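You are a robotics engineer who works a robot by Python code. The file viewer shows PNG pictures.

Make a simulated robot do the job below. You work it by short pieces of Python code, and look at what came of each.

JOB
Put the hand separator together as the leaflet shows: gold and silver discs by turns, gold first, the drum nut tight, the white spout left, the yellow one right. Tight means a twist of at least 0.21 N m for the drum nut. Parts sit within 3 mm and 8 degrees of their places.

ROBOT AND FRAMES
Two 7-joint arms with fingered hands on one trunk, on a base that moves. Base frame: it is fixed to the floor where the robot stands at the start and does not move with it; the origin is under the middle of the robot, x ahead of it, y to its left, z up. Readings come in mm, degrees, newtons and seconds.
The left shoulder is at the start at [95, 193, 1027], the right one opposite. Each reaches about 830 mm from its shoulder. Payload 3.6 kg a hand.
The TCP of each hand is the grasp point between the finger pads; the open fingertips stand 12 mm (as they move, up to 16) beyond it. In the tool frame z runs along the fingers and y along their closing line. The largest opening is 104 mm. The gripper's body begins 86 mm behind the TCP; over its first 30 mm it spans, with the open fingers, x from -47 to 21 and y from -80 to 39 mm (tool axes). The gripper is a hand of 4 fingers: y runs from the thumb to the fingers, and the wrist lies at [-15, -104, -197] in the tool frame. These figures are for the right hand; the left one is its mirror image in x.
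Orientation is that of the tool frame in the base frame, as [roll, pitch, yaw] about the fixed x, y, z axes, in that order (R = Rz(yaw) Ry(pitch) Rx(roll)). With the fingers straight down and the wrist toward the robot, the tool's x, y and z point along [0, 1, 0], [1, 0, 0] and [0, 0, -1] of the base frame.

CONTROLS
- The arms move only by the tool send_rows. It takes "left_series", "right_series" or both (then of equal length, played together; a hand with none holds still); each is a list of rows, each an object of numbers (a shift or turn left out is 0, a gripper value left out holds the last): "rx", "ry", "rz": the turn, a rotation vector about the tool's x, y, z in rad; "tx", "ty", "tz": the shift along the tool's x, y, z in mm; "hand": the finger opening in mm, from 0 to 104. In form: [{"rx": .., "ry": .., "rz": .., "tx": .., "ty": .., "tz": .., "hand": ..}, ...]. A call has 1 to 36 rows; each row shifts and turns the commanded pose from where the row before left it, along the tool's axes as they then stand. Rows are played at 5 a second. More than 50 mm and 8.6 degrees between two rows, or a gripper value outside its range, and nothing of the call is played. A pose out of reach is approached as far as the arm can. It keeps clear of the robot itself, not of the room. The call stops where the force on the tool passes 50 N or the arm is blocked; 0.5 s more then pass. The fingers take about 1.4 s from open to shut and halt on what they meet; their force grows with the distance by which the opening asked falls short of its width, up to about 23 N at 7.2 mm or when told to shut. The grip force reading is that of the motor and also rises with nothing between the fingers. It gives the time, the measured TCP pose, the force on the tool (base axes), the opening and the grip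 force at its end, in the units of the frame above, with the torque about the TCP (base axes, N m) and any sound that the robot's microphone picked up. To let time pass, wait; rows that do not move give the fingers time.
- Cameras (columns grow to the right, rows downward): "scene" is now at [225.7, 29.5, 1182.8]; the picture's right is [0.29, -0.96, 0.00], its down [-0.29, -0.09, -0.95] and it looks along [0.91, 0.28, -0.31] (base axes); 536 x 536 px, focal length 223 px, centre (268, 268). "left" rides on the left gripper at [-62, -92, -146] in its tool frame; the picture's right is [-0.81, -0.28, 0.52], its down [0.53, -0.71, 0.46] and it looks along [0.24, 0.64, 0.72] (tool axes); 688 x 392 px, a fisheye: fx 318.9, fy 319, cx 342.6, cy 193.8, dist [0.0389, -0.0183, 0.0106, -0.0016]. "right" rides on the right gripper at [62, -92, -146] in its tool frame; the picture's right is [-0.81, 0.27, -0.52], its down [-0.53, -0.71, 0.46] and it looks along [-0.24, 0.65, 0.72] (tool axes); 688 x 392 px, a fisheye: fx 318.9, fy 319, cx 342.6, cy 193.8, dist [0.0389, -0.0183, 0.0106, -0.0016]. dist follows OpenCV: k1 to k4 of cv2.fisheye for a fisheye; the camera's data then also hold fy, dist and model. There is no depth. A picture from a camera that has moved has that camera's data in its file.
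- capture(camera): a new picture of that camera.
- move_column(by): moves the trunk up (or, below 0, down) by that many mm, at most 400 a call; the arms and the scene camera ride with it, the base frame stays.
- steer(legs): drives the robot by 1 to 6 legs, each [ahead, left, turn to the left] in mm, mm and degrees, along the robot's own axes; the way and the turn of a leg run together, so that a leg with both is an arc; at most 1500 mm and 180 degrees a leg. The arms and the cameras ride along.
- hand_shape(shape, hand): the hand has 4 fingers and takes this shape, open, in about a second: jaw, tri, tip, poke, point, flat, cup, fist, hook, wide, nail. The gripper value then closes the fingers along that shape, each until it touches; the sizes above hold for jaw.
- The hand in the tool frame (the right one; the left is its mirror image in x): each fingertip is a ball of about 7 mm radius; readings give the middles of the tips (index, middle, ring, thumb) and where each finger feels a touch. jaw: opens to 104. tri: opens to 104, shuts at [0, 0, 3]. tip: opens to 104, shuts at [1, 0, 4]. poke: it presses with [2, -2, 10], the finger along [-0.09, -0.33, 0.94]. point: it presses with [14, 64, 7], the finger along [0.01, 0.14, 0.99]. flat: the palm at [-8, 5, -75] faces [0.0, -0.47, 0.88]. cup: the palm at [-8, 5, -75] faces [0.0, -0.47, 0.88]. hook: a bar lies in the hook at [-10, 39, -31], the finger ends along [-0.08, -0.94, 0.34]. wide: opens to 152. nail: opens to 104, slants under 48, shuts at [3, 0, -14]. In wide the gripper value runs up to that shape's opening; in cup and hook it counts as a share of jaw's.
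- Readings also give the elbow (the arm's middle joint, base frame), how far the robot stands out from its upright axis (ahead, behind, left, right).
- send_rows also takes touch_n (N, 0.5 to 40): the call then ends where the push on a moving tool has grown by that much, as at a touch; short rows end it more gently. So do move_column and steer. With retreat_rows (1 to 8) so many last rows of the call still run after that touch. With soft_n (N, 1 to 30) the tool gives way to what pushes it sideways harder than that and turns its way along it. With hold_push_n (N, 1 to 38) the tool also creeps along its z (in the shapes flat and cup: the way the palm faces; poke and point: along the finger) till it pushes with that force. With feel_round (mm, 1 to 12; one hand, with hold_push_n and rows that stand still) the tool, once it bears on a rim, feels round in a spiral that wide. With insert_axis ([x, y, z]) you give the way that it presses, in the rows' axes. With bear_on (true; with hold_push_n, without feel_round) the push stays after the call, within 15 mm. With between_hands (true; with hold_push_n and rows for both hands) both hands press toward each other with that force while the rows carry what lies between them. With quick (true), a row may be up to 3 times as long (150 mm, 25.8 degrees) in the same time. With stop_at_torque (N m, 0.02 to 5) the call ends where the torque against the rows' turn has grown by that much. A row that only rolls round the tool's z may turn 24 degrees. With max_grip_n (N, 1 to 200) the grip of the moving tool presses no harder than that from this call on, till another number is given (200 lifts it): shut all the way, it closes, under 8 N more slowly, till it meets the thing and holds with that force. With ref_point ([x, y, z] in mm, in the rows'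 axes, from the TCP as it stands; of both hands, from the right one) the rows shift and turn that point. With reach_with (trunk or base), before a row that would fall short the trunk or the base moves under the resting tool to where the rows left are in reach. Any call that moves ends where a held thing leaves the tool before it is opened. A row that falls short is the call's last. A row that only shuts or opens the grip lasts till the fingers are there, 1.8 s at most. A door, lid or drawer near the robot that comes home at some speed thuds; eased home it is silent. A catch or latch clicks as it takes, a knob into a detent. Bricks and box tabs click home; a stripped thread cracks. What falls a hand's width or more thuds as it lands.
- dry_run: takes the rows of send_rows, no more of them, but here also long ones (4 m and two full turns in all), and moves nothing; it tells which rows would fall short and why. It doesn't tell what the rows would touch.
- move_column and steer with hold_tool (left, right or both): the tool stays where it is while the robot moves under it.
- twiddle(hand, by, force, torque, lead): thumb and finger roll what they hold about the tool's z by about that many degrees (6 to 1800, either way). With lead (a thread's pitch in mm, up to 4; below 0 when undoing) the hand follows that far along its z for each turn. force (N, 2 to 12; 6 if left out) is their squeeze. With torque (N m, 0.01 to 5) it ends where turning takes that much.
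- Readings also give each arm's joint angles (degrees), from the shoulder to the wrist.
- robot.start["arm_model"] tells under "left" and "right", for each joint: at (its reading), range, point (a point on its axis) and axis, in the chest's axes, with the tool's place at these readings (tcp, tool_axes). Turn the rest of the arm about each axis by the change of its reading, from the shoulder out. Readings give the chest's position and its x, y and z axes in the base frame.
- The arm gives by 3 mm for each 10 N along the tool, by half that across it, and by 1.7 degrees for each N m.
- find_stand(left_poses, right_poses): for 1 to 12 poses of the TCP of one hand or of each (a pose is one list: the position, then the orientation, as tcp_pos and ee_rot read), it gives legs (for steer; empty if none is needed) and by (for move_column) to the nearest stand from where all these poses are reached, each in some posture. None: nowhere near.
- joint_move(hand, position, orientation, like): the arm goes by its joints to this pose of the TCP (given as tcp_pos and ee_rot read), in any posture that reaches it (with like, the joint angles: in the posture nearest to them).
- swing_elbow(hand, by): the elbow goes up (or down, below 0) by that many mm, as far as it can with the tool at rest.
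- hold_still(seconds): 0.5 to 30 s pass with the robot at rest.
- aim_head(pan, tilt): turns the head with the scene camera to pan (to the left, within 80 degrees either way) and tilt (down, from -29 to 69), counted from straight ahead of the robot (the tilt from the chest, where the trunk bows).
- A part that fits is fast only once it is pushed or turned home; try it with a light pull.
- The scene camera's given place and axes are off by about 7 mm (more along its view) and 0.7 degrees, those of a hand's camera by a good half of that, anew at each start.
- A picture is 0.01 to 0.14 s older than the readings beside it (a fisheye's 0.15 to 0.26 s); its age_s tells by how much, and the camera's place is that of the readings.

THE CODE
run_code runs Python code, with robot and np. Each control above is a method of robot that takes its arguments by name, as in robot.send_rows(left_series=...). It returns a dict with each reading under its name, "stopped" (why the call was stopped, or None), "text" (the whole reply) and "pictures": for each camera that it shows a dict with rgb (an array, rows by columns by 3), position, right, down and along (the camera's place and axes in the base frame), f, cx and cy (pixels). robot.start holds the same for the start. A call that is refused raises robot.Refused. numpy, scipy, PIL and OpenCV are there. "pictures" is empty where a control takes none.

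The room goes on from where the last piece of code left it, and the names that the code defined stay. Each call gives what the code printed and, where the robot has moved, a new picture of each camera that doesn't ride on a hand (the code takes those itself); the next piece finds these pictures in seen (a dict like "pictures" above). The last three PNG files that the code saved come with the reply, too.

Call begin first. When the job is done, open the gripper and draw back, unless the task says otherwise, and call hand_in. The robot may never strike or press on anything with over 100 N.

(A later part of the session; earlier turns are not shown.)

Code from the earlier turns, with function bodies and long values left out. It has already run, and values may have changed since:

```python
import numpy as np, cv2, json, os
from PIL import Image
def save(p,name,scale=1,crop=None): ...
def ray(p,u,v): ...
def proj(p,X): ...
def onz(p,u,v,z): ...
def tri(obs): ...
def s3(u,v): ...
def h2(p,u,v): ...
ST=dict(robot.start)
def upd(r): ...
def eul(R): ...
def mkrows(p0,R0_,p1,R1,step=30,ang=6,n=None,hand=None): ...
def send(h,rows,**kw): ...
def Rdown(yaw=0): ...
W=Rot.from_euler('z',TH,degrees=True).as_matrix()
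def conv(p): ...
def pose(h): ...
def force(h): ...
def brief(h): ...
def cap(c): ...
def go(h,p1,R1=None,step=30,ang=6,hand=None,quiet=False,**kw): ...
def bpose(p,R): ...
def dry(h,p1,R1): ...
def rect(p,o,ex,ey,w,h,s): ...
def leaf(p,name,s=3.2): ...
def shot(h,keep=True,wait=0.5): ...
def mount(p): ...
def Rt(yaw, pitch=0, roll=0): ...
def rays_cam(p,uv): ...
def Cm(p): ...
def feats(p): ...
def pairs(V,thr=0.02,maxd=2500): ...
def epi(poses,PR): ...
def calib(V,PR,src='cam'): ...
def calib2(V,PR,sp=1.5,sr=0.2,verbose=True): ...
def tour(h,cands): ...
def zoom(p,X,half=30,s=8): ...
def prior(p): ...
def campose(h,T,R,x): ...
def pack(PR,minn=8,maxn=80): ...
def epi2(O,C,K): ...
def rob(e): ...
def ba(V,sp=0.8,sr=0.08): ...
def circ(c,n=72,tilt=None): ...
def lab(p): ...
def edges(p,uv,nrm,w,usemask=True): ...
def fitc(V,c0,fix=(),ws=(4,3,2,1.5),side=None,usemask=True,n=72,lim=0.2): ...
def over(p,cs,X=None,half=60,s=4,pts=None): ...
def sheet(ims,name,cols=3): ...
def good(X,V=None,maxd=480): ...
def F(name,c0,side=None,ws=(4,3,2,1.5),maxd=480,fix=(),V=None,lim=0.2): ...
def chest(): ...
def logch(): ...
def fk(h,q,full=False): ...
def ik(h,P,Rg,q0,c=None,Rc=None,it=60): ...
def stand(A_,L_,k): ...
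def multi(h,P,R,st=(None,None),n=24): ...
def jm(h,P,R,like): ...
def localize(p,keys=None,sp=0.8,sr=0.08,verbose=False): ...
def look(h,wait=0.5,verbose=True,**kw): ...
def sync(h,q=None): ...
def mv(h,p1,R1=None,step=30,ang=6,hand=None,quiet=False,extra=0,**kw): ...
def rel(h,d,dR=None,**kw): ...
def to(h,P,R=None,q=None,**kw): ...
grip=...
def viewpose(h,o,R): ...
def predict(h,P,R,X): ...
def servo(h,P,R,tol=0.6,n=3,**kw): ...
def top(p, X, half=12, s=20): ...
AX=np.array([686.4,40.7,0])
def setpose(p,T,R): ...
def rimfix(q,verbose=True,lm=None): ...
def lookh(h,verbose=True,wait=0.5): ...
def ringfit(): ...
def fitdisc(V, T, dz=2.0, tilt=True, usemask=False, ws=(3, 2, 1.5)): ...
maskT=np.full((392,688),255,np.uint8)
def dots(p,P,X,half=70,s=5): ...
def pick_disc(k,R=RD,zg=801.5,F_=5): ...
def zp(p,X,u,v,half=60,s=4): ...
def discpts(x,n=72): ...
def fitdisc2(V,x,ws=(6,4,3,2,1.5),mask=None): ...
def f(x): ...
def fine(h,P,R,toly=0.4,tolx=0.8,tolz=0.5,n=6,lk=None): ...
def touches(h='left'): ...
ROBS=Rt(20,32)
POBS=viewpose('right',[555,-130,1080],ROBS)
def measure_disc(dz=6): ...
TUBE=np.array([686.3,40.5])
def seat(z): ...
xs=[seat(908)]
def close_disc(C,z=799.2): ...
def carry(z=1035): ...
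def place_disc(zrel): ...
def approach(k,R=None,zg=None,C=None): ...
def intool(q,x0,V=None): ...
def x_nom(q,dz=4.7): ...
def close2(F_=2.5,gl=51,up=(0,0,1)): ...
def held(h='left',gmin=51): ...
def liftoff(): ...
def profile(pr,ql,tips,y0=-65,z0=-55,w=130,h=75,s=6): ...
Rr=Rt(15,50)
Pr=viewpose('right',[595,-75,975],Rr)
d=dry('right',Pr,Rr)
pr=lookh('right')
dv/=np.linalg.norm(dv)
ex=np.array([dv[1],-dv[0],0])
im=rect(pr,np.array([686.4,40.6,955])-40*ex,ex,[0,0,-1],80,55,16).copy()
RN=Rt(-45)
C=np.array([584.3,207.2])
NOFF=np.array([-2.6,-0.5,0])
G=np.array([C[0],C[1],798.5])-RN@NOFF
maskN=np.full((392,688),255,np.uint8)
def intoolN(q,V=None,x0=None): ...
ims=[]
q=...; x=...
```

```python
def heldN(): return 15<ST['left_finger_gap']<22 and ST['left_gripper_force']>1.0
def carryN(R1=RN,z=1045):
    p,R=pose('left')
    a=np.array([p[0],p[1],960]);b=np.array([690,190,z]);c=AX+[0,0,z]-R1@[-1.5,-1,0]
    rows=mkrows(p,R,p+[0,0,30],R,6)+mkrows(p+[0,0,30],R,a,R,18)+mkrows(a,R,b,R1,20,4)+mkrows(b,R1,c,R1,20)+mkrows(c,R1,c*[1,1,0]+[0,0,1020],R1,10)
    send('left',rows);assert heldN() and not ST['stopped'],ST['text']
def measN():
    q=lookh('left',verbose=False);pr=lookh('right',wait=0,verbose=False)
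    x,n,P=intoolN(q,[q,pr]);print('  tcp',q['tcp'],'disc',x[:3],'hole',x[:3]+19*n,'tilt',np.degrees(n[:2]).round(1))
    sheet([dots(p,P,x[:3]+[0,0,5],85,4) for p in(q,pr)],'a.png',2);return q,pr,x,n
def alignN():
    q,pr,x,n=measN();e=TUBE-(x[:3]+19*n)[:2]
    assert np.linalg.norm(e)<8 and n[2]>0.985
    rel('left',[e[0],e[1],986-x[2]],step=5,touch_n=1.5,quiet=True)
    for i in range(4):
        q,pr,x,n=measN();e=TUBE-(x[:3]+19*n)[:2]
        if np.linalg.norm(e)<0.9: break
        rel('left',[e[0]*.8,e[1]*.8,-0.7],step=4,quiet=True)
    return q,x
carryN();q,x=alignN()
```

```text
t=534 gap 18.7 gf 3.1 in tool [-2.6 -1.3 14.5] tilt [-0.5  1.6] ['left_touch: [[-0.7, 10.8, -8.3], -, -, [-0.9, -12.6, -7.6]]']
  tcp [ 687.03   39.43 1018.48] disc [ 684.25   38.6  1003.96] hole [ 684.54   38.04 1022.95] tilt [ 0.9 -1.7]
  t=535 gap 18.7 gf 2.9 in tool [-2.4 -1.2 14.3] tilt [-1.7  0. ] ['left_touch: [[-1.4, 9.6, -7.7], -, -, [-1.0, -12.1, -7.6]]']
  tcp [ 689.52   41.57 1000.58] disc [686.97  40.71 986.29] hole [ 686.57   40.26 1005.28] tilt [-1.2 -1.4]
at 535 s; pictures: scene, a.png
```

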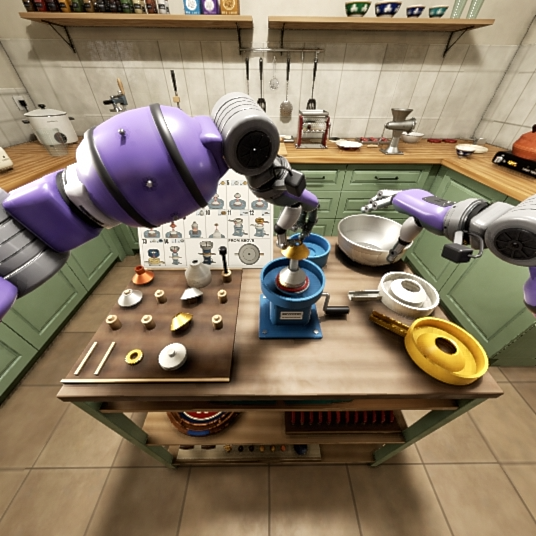

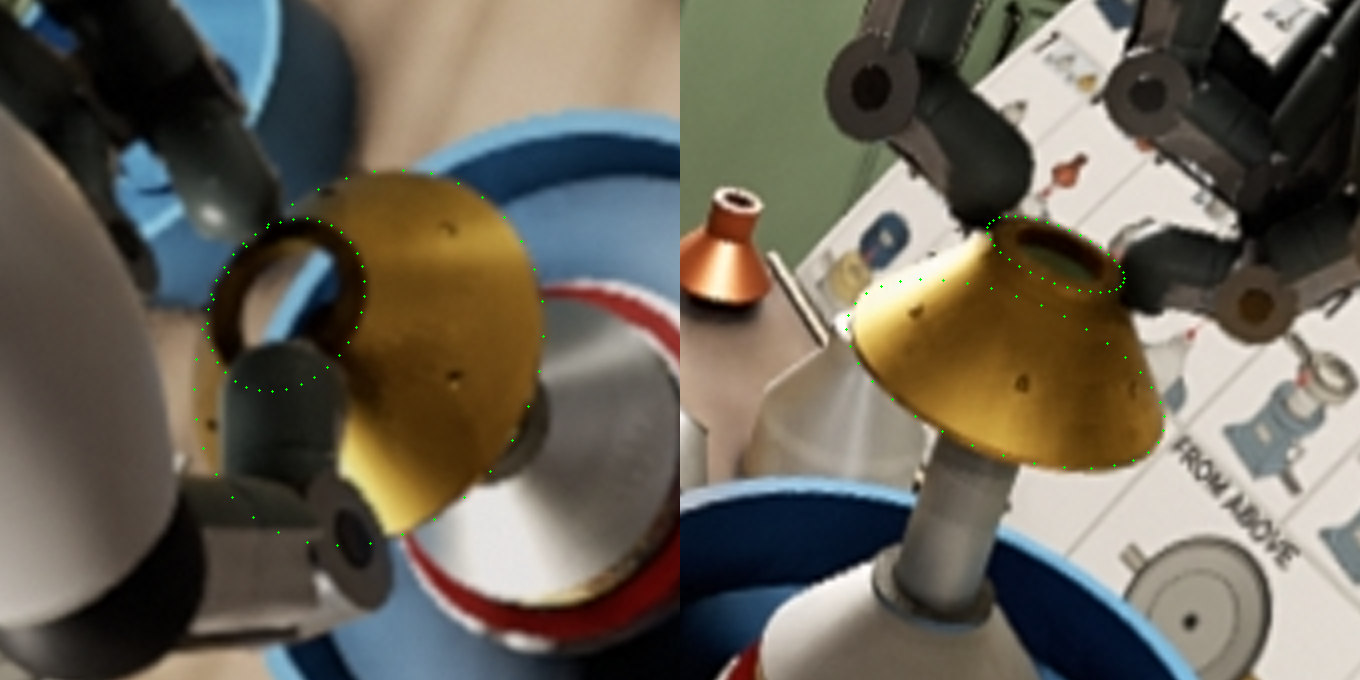

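```python
rel('left',[0,0,-30],step=2,touch_n=1.5)
q,pr,x,n=measN()
```

```text
L t=539 p [688.4  42.9 969.9] z [-0.  0. -1.] yaw -45.1 F [-0.5  0.6  0.9] T [-0.01 -0.01  0.03] gap 18.7 gf 3.1 stop: None
    ["left joints allow a turn about the tool's z of: [90.0, -130.0]", 'left_touch: [[-0.1, 9.8, -8.4], -, -, [-1.7, -12.2, -8.4]]']
  t=539 gap 18.7 gf 2.8 in tool [-2.2 -1.  14.2] tilt [-2.1  0.4] ['left_touch: [[-0.8, 10.6, -8.0], -, -, [-1.0, -13.1, -8.6]]']
  tcp [688.4   42.52 969.43] disc [686.08  41.71 955.2 ] hole [685.69  41.05 974.19] tilt [-1.2 -2. ]
at 539 s; pictures: scene, a.png
```

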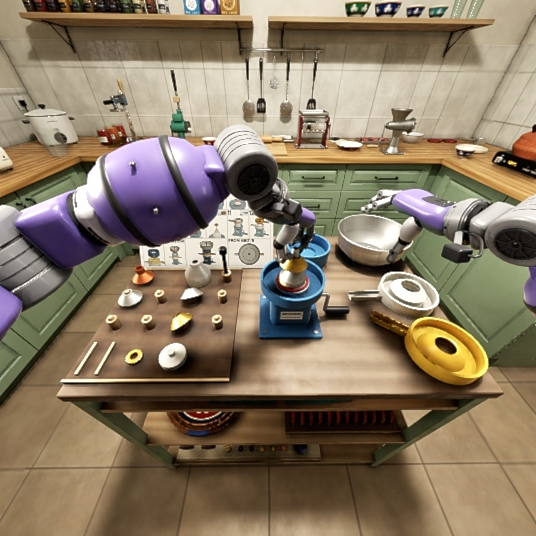

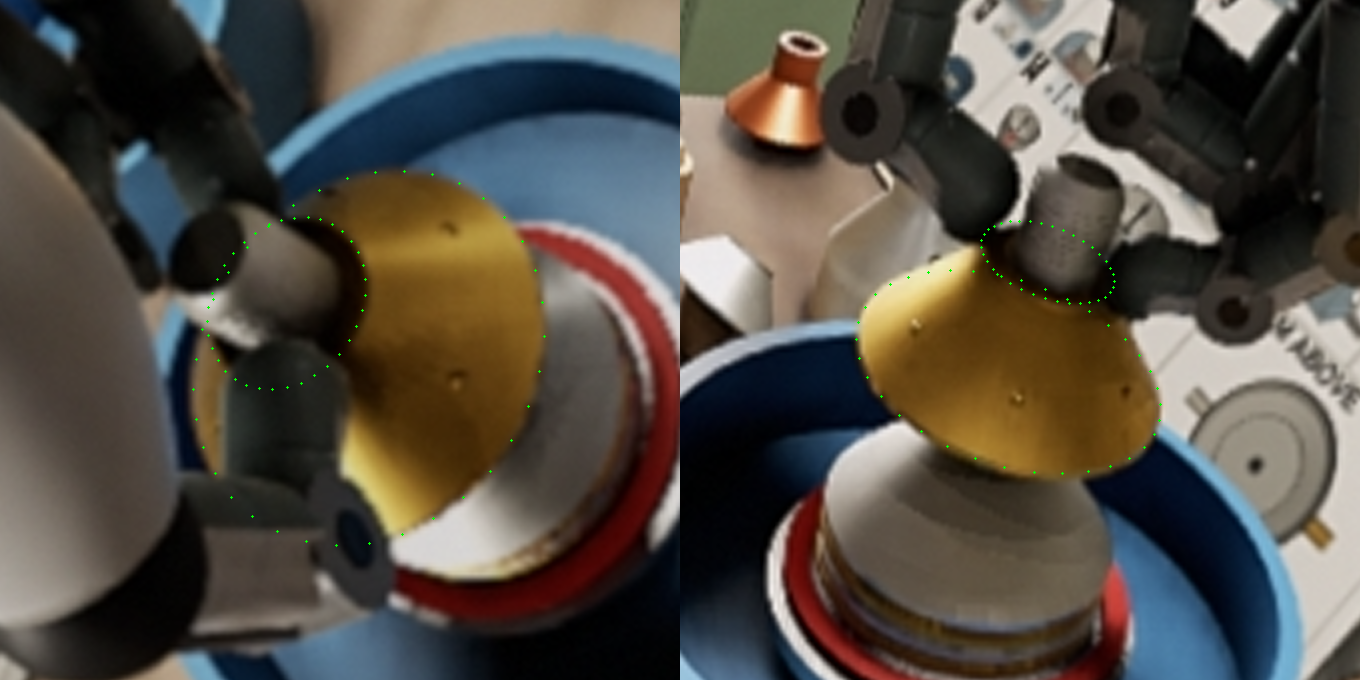

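```python
def releaseN():
    send('left',[{'hand':g} for g in(23,28,34)]+[{}]*2);brief('left')
    rel('left',[0,0,1022-pose('left')[0][2]],step=12,touch_n=5,quiet=True)
    xs.append(seat(xs[-1][2]+3.6))
releaseN()
```

```text
L t=541 p [688.4  42.9 970.2] z [ 0.  0. -1.] yaw -45.1 F [-0.5  0.5  0.5] T [-0.03  0.01  0.06] gap 32.7 gf 0.0 stop: None
    ["left joints allow a turn about the tool's z of: [90.0, -130.0]", 'left_mean force: [-0.16, -0.09, -0.3]']
seated [686.24  40.59 925.36] tilt [0.8 0.6]
at 544 s; pictures: scene, b.png
```

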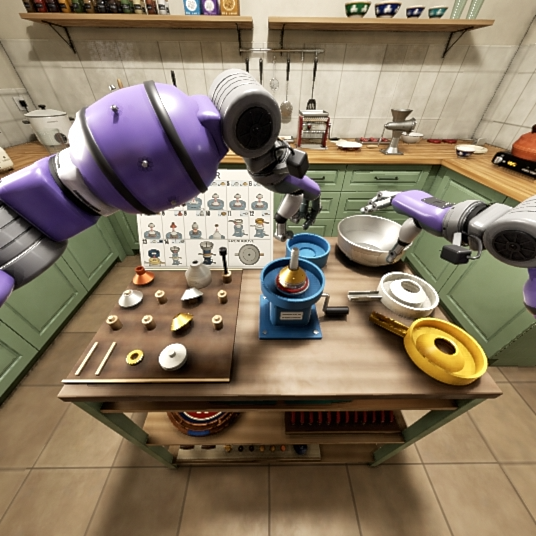

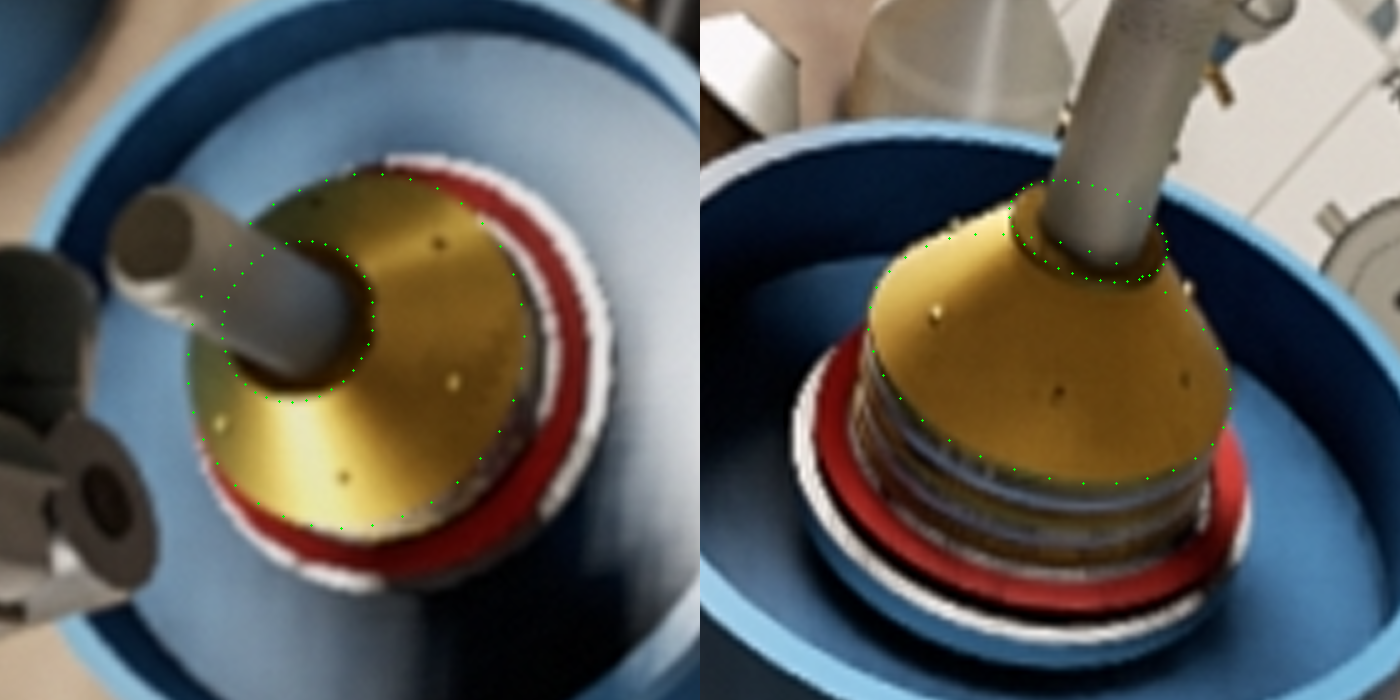

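```python
def reachN(x0,R,zt=-8.3,V=None,hi=45):
    x0=np.array(x0,float);n=discpts(x0)[2];Tc=x0[:3]+21.2*n
    G=Tc-R@np.array([-2.0,-1.0,zt]);up=-R[:,2]
    p=pose('left')[0]
    if p[1]<170: to('left',[690,190,1030],hand=36,quiet=True)
    a=G+up*hi
    to('left',[a[0],a[1],max(a[2]+30,900)],R,hand=36,quiet=True);to('left',a,R,step=15,quiet=True,touch_n=3);q=look('left',verbose=False)
    to('left',G+up*12,R,q=q,step=8,touch_n=2,quiet=True);q=look('left',verbose=False)
    x,n2,P=fitdisc2([q],x0,ws=(3,2,1.5),mask=maskN);print('top seen',x[:3]+21.2*n2,'expected',Tc,n2)
    assert np.linalg.norm(x[:3]+21.2*n2-Tc)<3.5
    to('left',G,R,q=q,step=4,touch_n=2,quiet=True);q=fine('left',G,R,toly=0.6,tolx=0.8,tolz=0.7,n=8)
    return q
def pinchN(up=(0,0,1),steps=3,x0=None,F_=3):
    q=look('left',verbose=False,wait=0);ims=[zoom(q,q['tcp'],62,4)]
    grip('left',26,2);grip('left',12,2,max_grip_n=F_)
    for i in range(steps+1):
        if i: rel('left',np.array(up)*2.0,step=1,quiet=True)
        q=look('left',verbose=False);ims.append(zoom(q,q['tcp'],62,4));sheet(list(ims),'c.png',3)
        print(q['tcp'].round(1),'gap',ST['left_finger_gap'],'gf',ST['left_gripper_force'],touches(),[x for x in ST['text'].split('\n') if 'left_mean' in x])
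        if ST['left_finger_gap']<15: return False
    return heldN()
q=reachN([731.9,461.5,799.2,0,0],RN);print(pinchN())
```

```text
top seen [731.32 461.56 821.39] expected [731.9 461.5 820.4] [-0.01  0.01  1.  ]
  fine 0 err tool [-1.37 -0.15  0.13] ang 0.51 657
  fine 1 err tool [ 0.46 -0.03  0.49] ang 0.30 686
[733.4 462.1 813.4] gap 18.7 gf 3.3 ['left_touch: [[-4.3, 11.5, -7.5], -, -, [-1.5, -11.4, -7.9]]'] ['left_mean force: [-1.1, 0.95, 1.29]']
[734.  462.2 814.4] gap 18.7 gf 3.1 ['left_touch: [[-4.5, 12.2, -8.5], -, -, [-0.8, -12.2, -8.0]]'] ['left_mean force: [0.29, -0.09, -0.03]']
[733.8 462.4 816.7] gap 18.7 gf 3.1 ['left_touch: [[-5.3, 11.6, -7.8], -, -, [-1.1, -12.1, -7.9]]'] ['left_mean force: [0.39, 0.25, -0.27]']
[734.  462.8 819. ] gap 18.7 gf 3.6 ['left_touch: [[-3.9, 12.2, -8.2], -, -, [-0.1, -12.4, -7.9]]'] ['left_mean force: [0.07, 0.44, 0.11]']
True
at 563 s; pictures: scene, c.png
```

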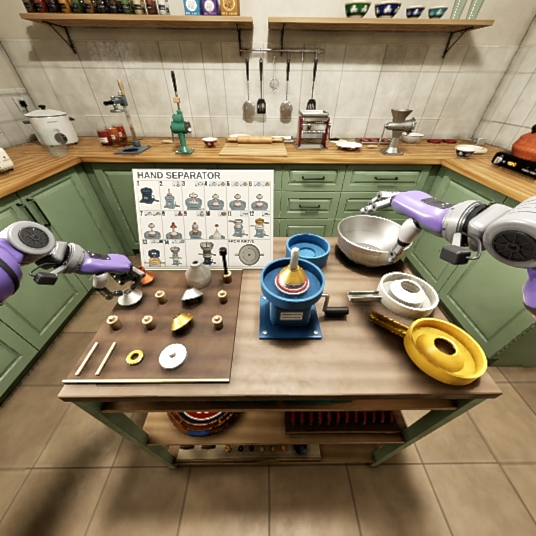

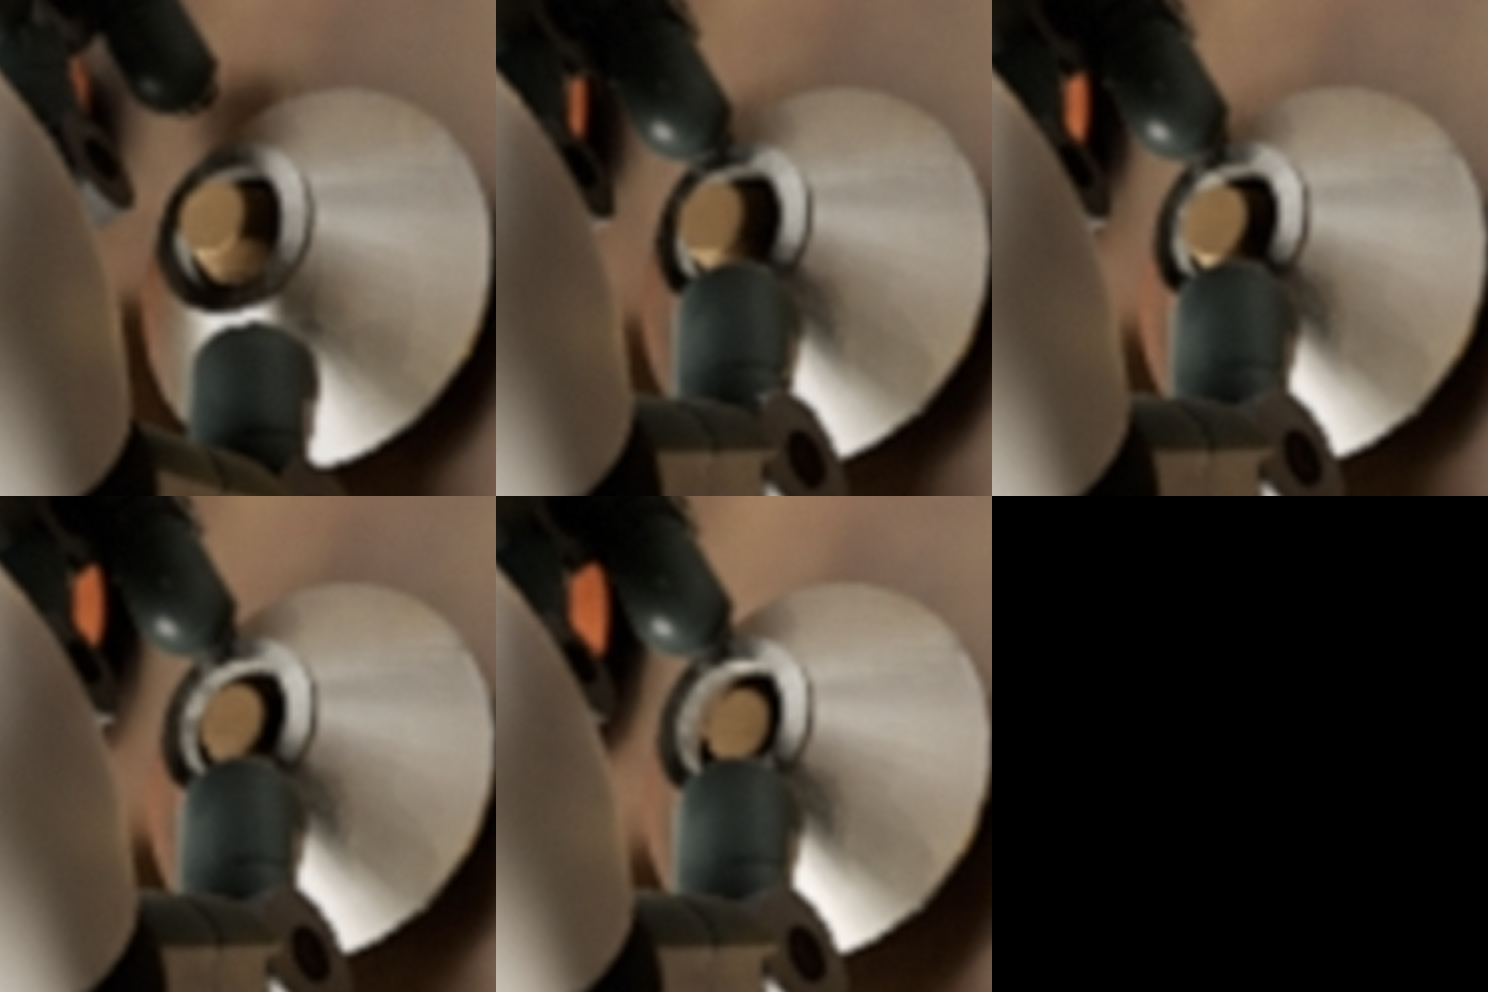

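```python
def threadN():
    q,x=alignN()
    rel('left',[0,0,955-x[2]],step=2,touch_n=1.5)
    q,pr,x,n=measN();assert x[2]<964 and np.linalg.norm((x[:3]+19*n)[:2]-TUBE)<2.5
    releaseN()
carryN();threadN()
```

```text
t=572 gap 18.8 gf 3.0 in tool [-2.2  0.1 14.2] tilt [-0.1 -2. ] ['left_touch: [[-3.0, 12.7, -8.2], -, -, [0.9, -11.6, -8.1]]']
  tcp [ 685.69   40.39 1020.78] disc [ 684.23   38.78 1006.59] hole [ 683.66   39.24 1025.58] tilt [-1.7  1.4]
  t=574 gap 18.8 gf 2.9 in tool [-2.   0.2 14.3] tilt [-0.7 -1.5] ['left_touch: [[-2.8, 11.9, -7.7], -, -, [-0.3, -11.7, -7.6]]']
  tcp [ 688.76   42.31 1000.31] disc [687.55  40.72 985.98] hole [ 686.96   40.93 1004.97] tilt [-1.8  0.6]
L t=577 p [689.2  42.1 968.2] z [ 0. -0. -1.] yaw -45.0 F [-0.3 -0.1  0.1] T [-0.03 -0.03  0.  ] gap 18.8 gf 3.0 stop: None
    ["left joints allow a turn about the tool's z of: [90.0, -130.0]", 'left_touch: [[-3.4, 12.3, -8.1], -, -, [0.5, -11.6, -8.3]]']
  t=578 gap 18.8 gf 2.9 in tool [-2.1  0.2 13.6] tilt [-1.7 -0.7] ['left_touch: [[-3.2, 11.7, -8.9], -, -, [-0.1, -12.2, -7.6]]']
  tcp [689.28  41.27 968.94] disc [688.02  39.64 955.36] hole [687.38  39.44 974.35] tilt [-1.9 -0.6]
L t=580 p [689.3  42.  968.2] z [ 0. -0. -1.] yaw -45.0 F [-0.3  0.5  0. ] T [ 0.01 -0.    0.01] gap 33.6 gf 0.0 stop: None
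    ["left joints allow a turn about the tool's z of: [90.0, -130.0]", 'left_mean force: [0.0, -0.06, -0.07]']
seated [686.19  40.31 929.22] tilt [0.4 1.1]
at 583 s; pictures: scene, a.png, b.png
```

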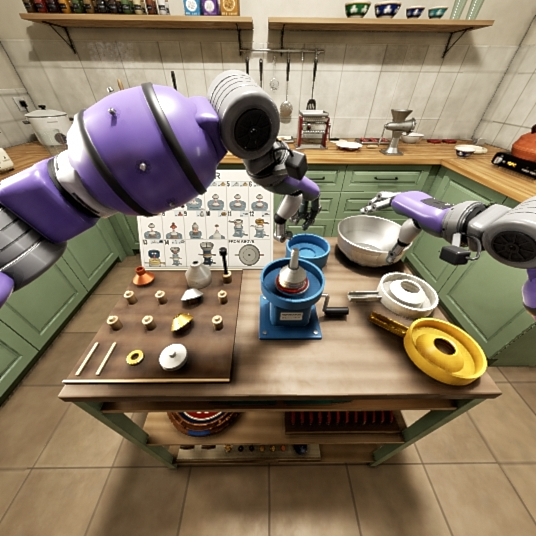

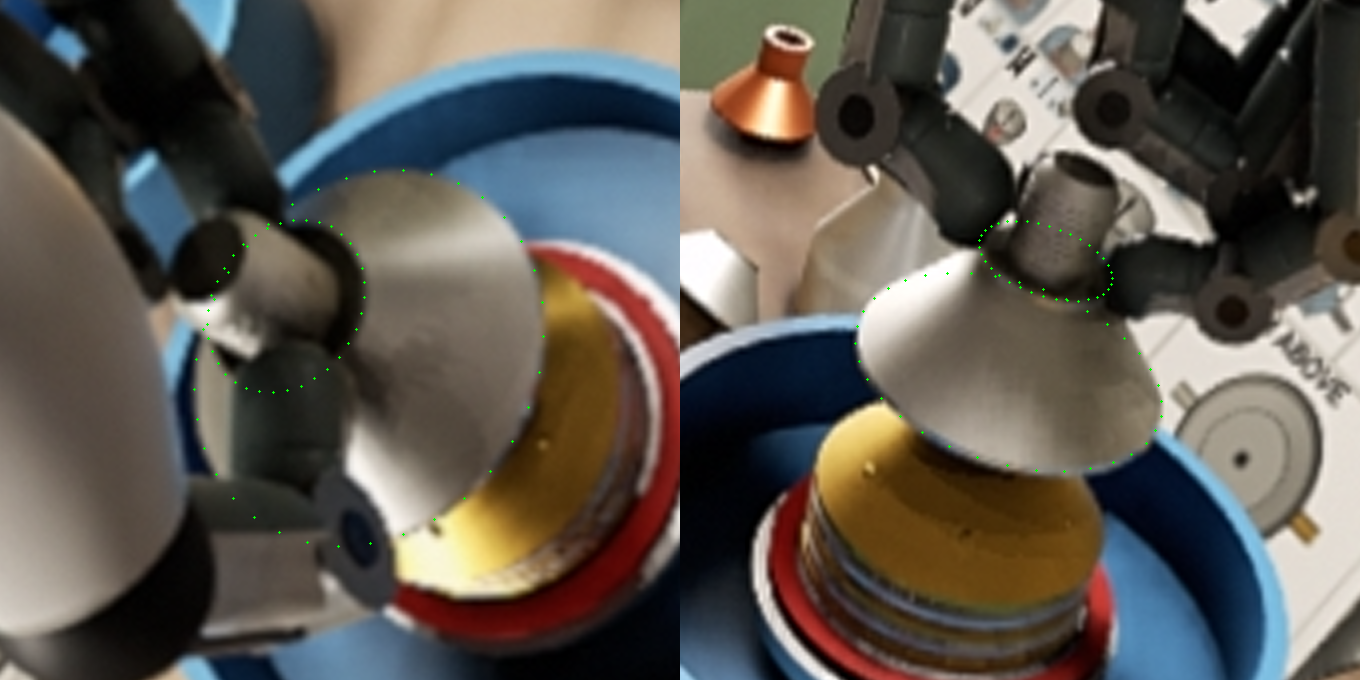

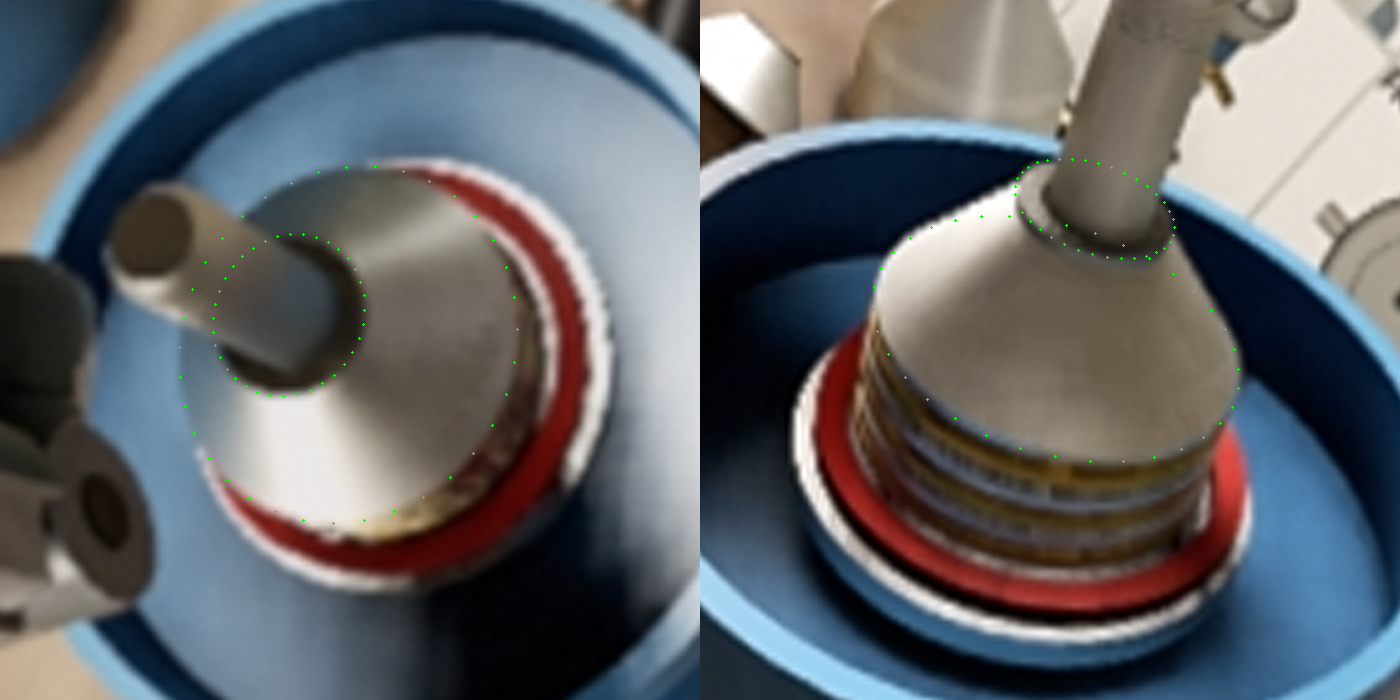

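```python
XG=np.array([648.9,298.8,804.75,-0.52,0.41]);n=discpts(XG)[2];az=np.degrees(np.arctan2(n[1],n[0]));tl=np.degrees(np.arccos(n[2]));print(az,tl)
RG=Rt(az-90,0,-tl);print(RG[:,2],n)
print(ik('left',XG[:3]+14*n,RG,ST['left_joint angles']))
to('left',[690,190,1030],RN,quiet=True);to('left',[680,330,930],RN,quiet=True)
print(dry('left',[680,335,900],RG)[0])
q=reachN(XG,RG);brief('left');print(ST['left_joint angles'],W.T@ST['left_elbow'])
x,n2,P=fitdisc2([q],XG,ws=(3,2,1.5),mask=maskN);Image.fromarray(dots(q,P,q['tcp'],70,6)).save('a.png');print(q['R'].T@(x[:3]+21.2*n2-q['tcp']))
```

```text
51.74557964748283 37.94088275831429
[-0.38 -0.48 -0.79] [0.38 0.48 0.79]
(array([ 77.51,  54.32, -51.19,  77.64, 115.03, -65.02, -21.89]), np.float64(48.96751957853132), array([372.42, 530.17, 995.15]))
every row is in reach
top seen [656.96 309.17 820.98] expected [656.97 309.04 821.47] [0.37 0.5  0.78]
  fine 0 err tool [ 0.91 -0.54  1.24] ang 0.62 450
  fine 1 err tool [-0.62 -0.06 -0.02] ang 0.27 465
L t=595 p [655.2 304.9 814.1] z [-0.38 -0.48 -0.79] yaw -38.3 F [ 0.  -0.5 -0.9] T [-0.    0.03  0.03] gap 35.6 gf 0.1 stop: None
    ['left_mean force: [-0.3, 0.06, -0.09]']
[84.8, 56.4, -63.2, 77.0, 122.0, -61.0, -24.6] [ 377.74  535.47 1013.6 ]
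[-3.06 -1.69 -8.91]
at 595 s; pictures: scene, a.png
```

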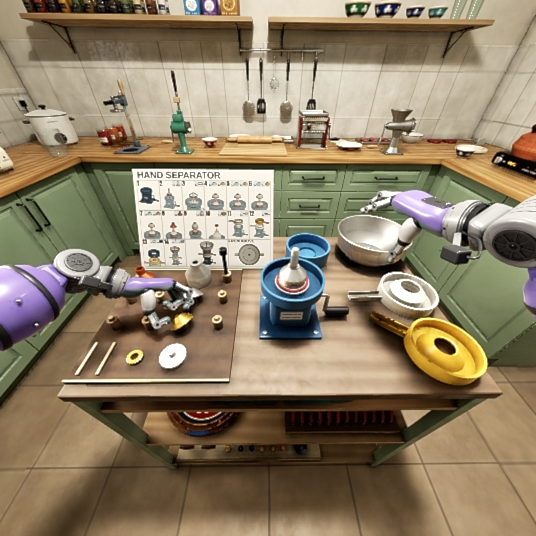

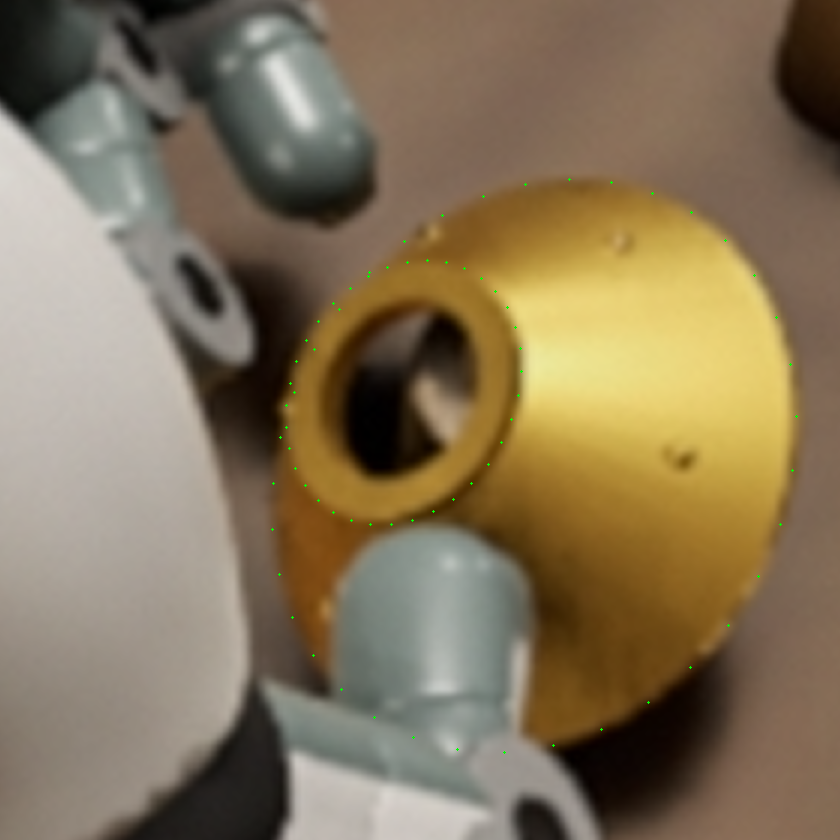

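```python
print(pinchN(up=n))
```

```text
[656.3 306.1 814.5] gap 19.9 gf 2.5 ['left_touch: [[-3.1, 12.2, -8.4], -, -, [-2.2, -11.9, -7.7]]'] ['left_mean force: [0.46, 1.49, 2.9]']
[657.2 306.3 815.1] gap 18.3 gf 3.1 ['left_touch: [[-3.8, 10.2, -7.8], -, -, [-2.8, -13.3, -8.0]]'] ['left_mean force: [-0.33, -0.13, -0.01]']
[657.8 307.5 815.9] gap 18.3 gf 3.3 ['left_touch: [[-2.9, 11.0, -7.6], -, -, [-2.6, -12.2, -8.4]]'] ['left_mean force: [-0.2, 0.07, -0.17]']
[657.5 307.4 817.3] gap 18.3 gf 2.9 ['left_touch: [[-2.8, 10.8, -7.9], -, -, [-3.1, -13.5, -8.7]]'] ['left_mean force: [-0.15, 0.29, -0.13]']
True
at 602 s; pictures: scene, c.png
```

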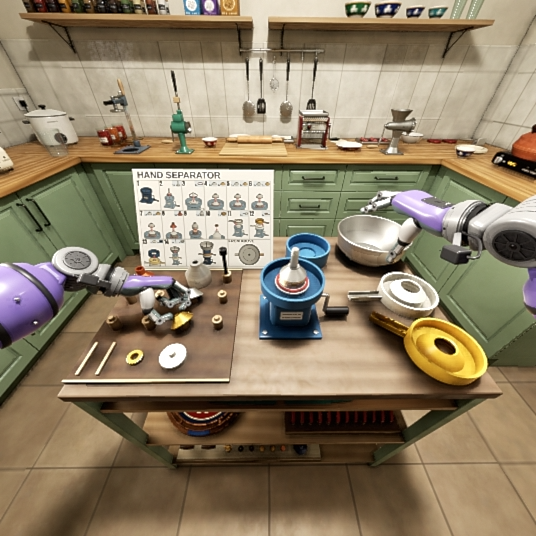

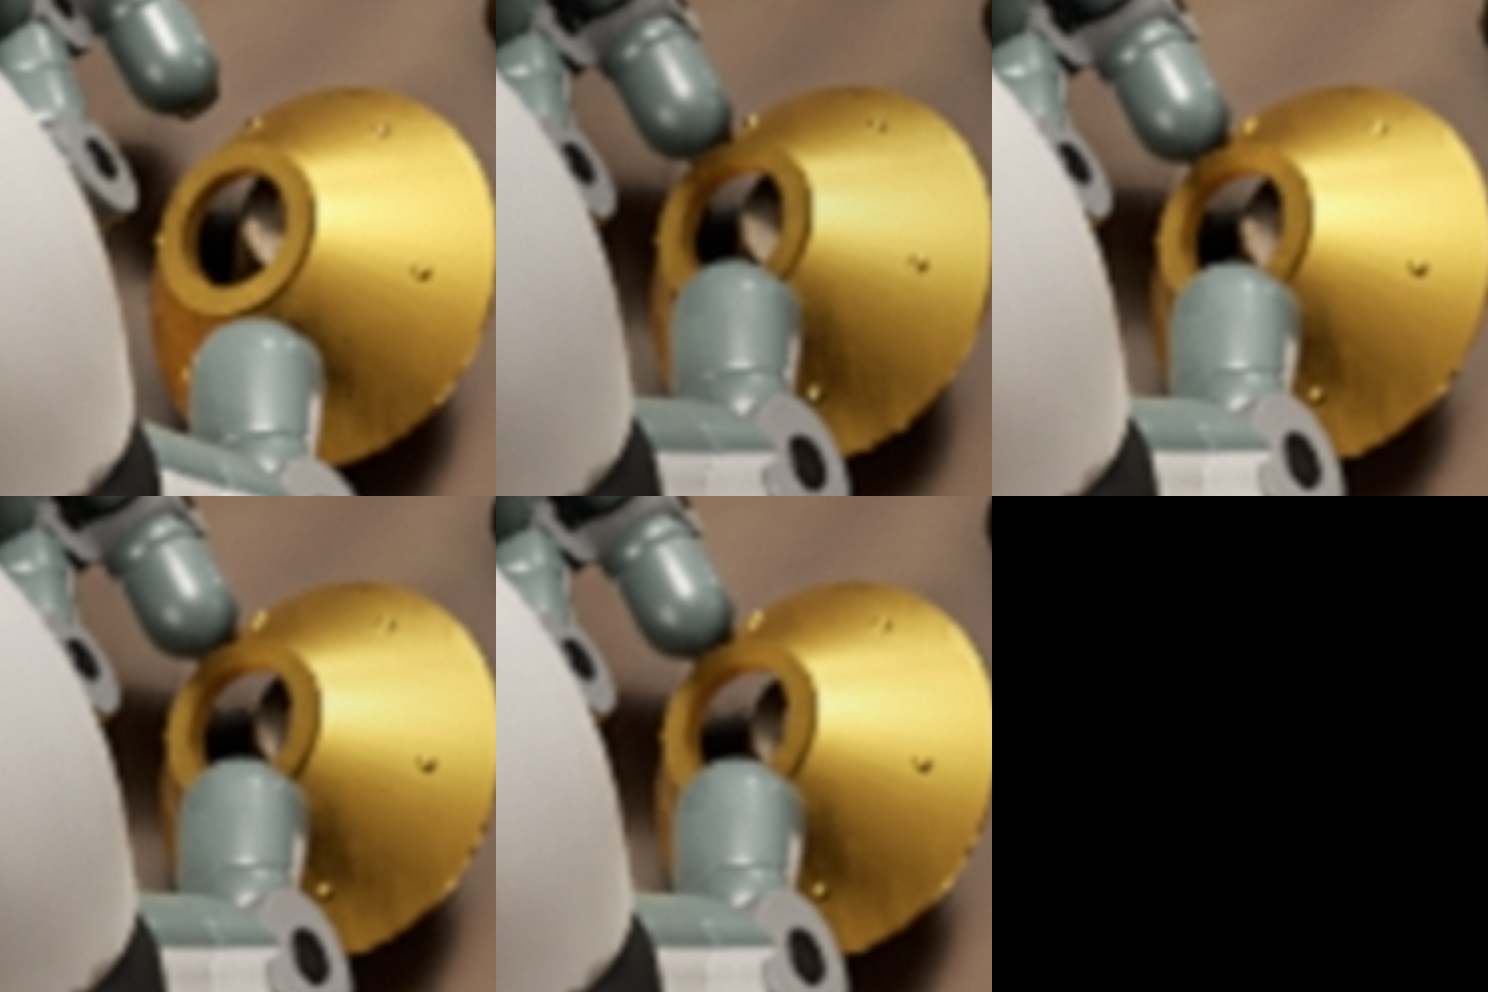

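```python
rel('left',[2,3,48],step=5,quiet=True);assert heldN()
to('left',pose('left')[0]+[0,0,15],RN,ang=3);assert heldN()
q=look('left');x,n,P=intoolN(q);assert n[2]>0.99
carryN();threadN()
```

```text
L t=607 p [659.3 308.7 882.1] z [ 0.01 -0.01 -1.  ] yaw -45.0 F [ 0.5 -0.1 -0.2] T [ 0.04 -0.01  0.02] gap 18.3 gf 3.2 stop: None
    ["left joints allow a turn about the tool's z of: [170.0, -160.0]", 'left_touch: [[-2.9, 12.2, -7.6], -, -, [-2.5, -11.8, -8.3]]']
loc [658.7  309.45 881.89] z [ 0.01 -0.01 -1.  ] corr [-0.19  0.18 -0.84  0.07  0.02  0.01] n 1597 med 0.11 sd [0.1  0.07 0.06]
  t=607 gap 18.3 gf 2.9 in tool [-3.   0.6 16.2] tilt [1.5 0.6] ['left_touch: [[-2.9, 12.1, -7.4], -, -, [-2.6, -12.0, -8.7]]']
  t=614 gap 18.3 gf 3.0 in tool [-3.7 -1.1 13.6] tilt [1.1 0.3] ['left_touch: [[-2.6, 11.6, -6.8], -, -, [-3.0, -12.6, -6.8]]']
  tcp [ 687.36   41.05 1018.35] disc [ 683.95   39.29 1004.78] hole [ 684.32   39.4  1023.78] tilt [1.1 0.3]
  t=615 gap 18.3 gf 3.4 in tool [-3.7 -0.9 13.9] tilt [1.6 0.5] ['left_touch: [[-3.1, 11.7, -7.3], -, -, [-2.5, -12.1, -7.7]]']
  tcp [689.95  42.08 999.02] disc [686.72  40.15 985.16] hole [ 687.25   40.35 1004.15] tilt [1.6 0.6]
  t=616 gap 18.3 gf 3.0 in tool [-3.6 -0.7 14.1] tilt [1.6 0.4] ['left_touch: [[-3.0, 11.9, -7.1], -, -, [-3.1, -11.8, -8.0]]']
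  tcp [689.56  41.93 999.48] disc [686.51  39.98 985.39] hole [ 687.01   40.19 1004.38] tilt [1.5 0.6]
L t=620 p [688.7  43.3 967.4] z [-0.  0. -1.] yaw -45.2 F [ 0.2 -0.4 -0.4] T [ 0.01 -0.   -0.01] gap 18.0 gf 3.3 stop: None
    ["left joints allow a turn about the tool's z of: [90.0, -130.0]", 'left_touch: [[-3.5, 11.1, -7.3], -, -, [-3.0, -13.0, -7.4]]']
  t=620 gap 18.0 gf 2.7 in tool [-3.3 -0.3 12.3] tilt [-1.6 -5.8] ['left_touch: [[-3.1, 11.0, -6.5], -, -, [-2.7, -13.5, -7.3]]']
  tcp [688.61  42.87 968.3 ] disc [686.    40.79 956.02] hole [684.31  41.7  974.93] tilt [-5.1  2.8]
L t=622 p [688.7  43.3 967.6] z [-0.  0. -1.] yaw -45.2 F [ 0.1 -0.4  0.1] T [0.   0.01 0.01] gap 33.1 gf 0.1 stop: None
    ["left joints allow a turn about the tool's z of: [90.0, -130.0]", 'left_mean force: [-0.03, 0.25, -0.01]']
seated [686.12  40.6  932.75] tilt [ 1.8 -0.1]
at 625 s; pictures: scene, a.png, b.png
```

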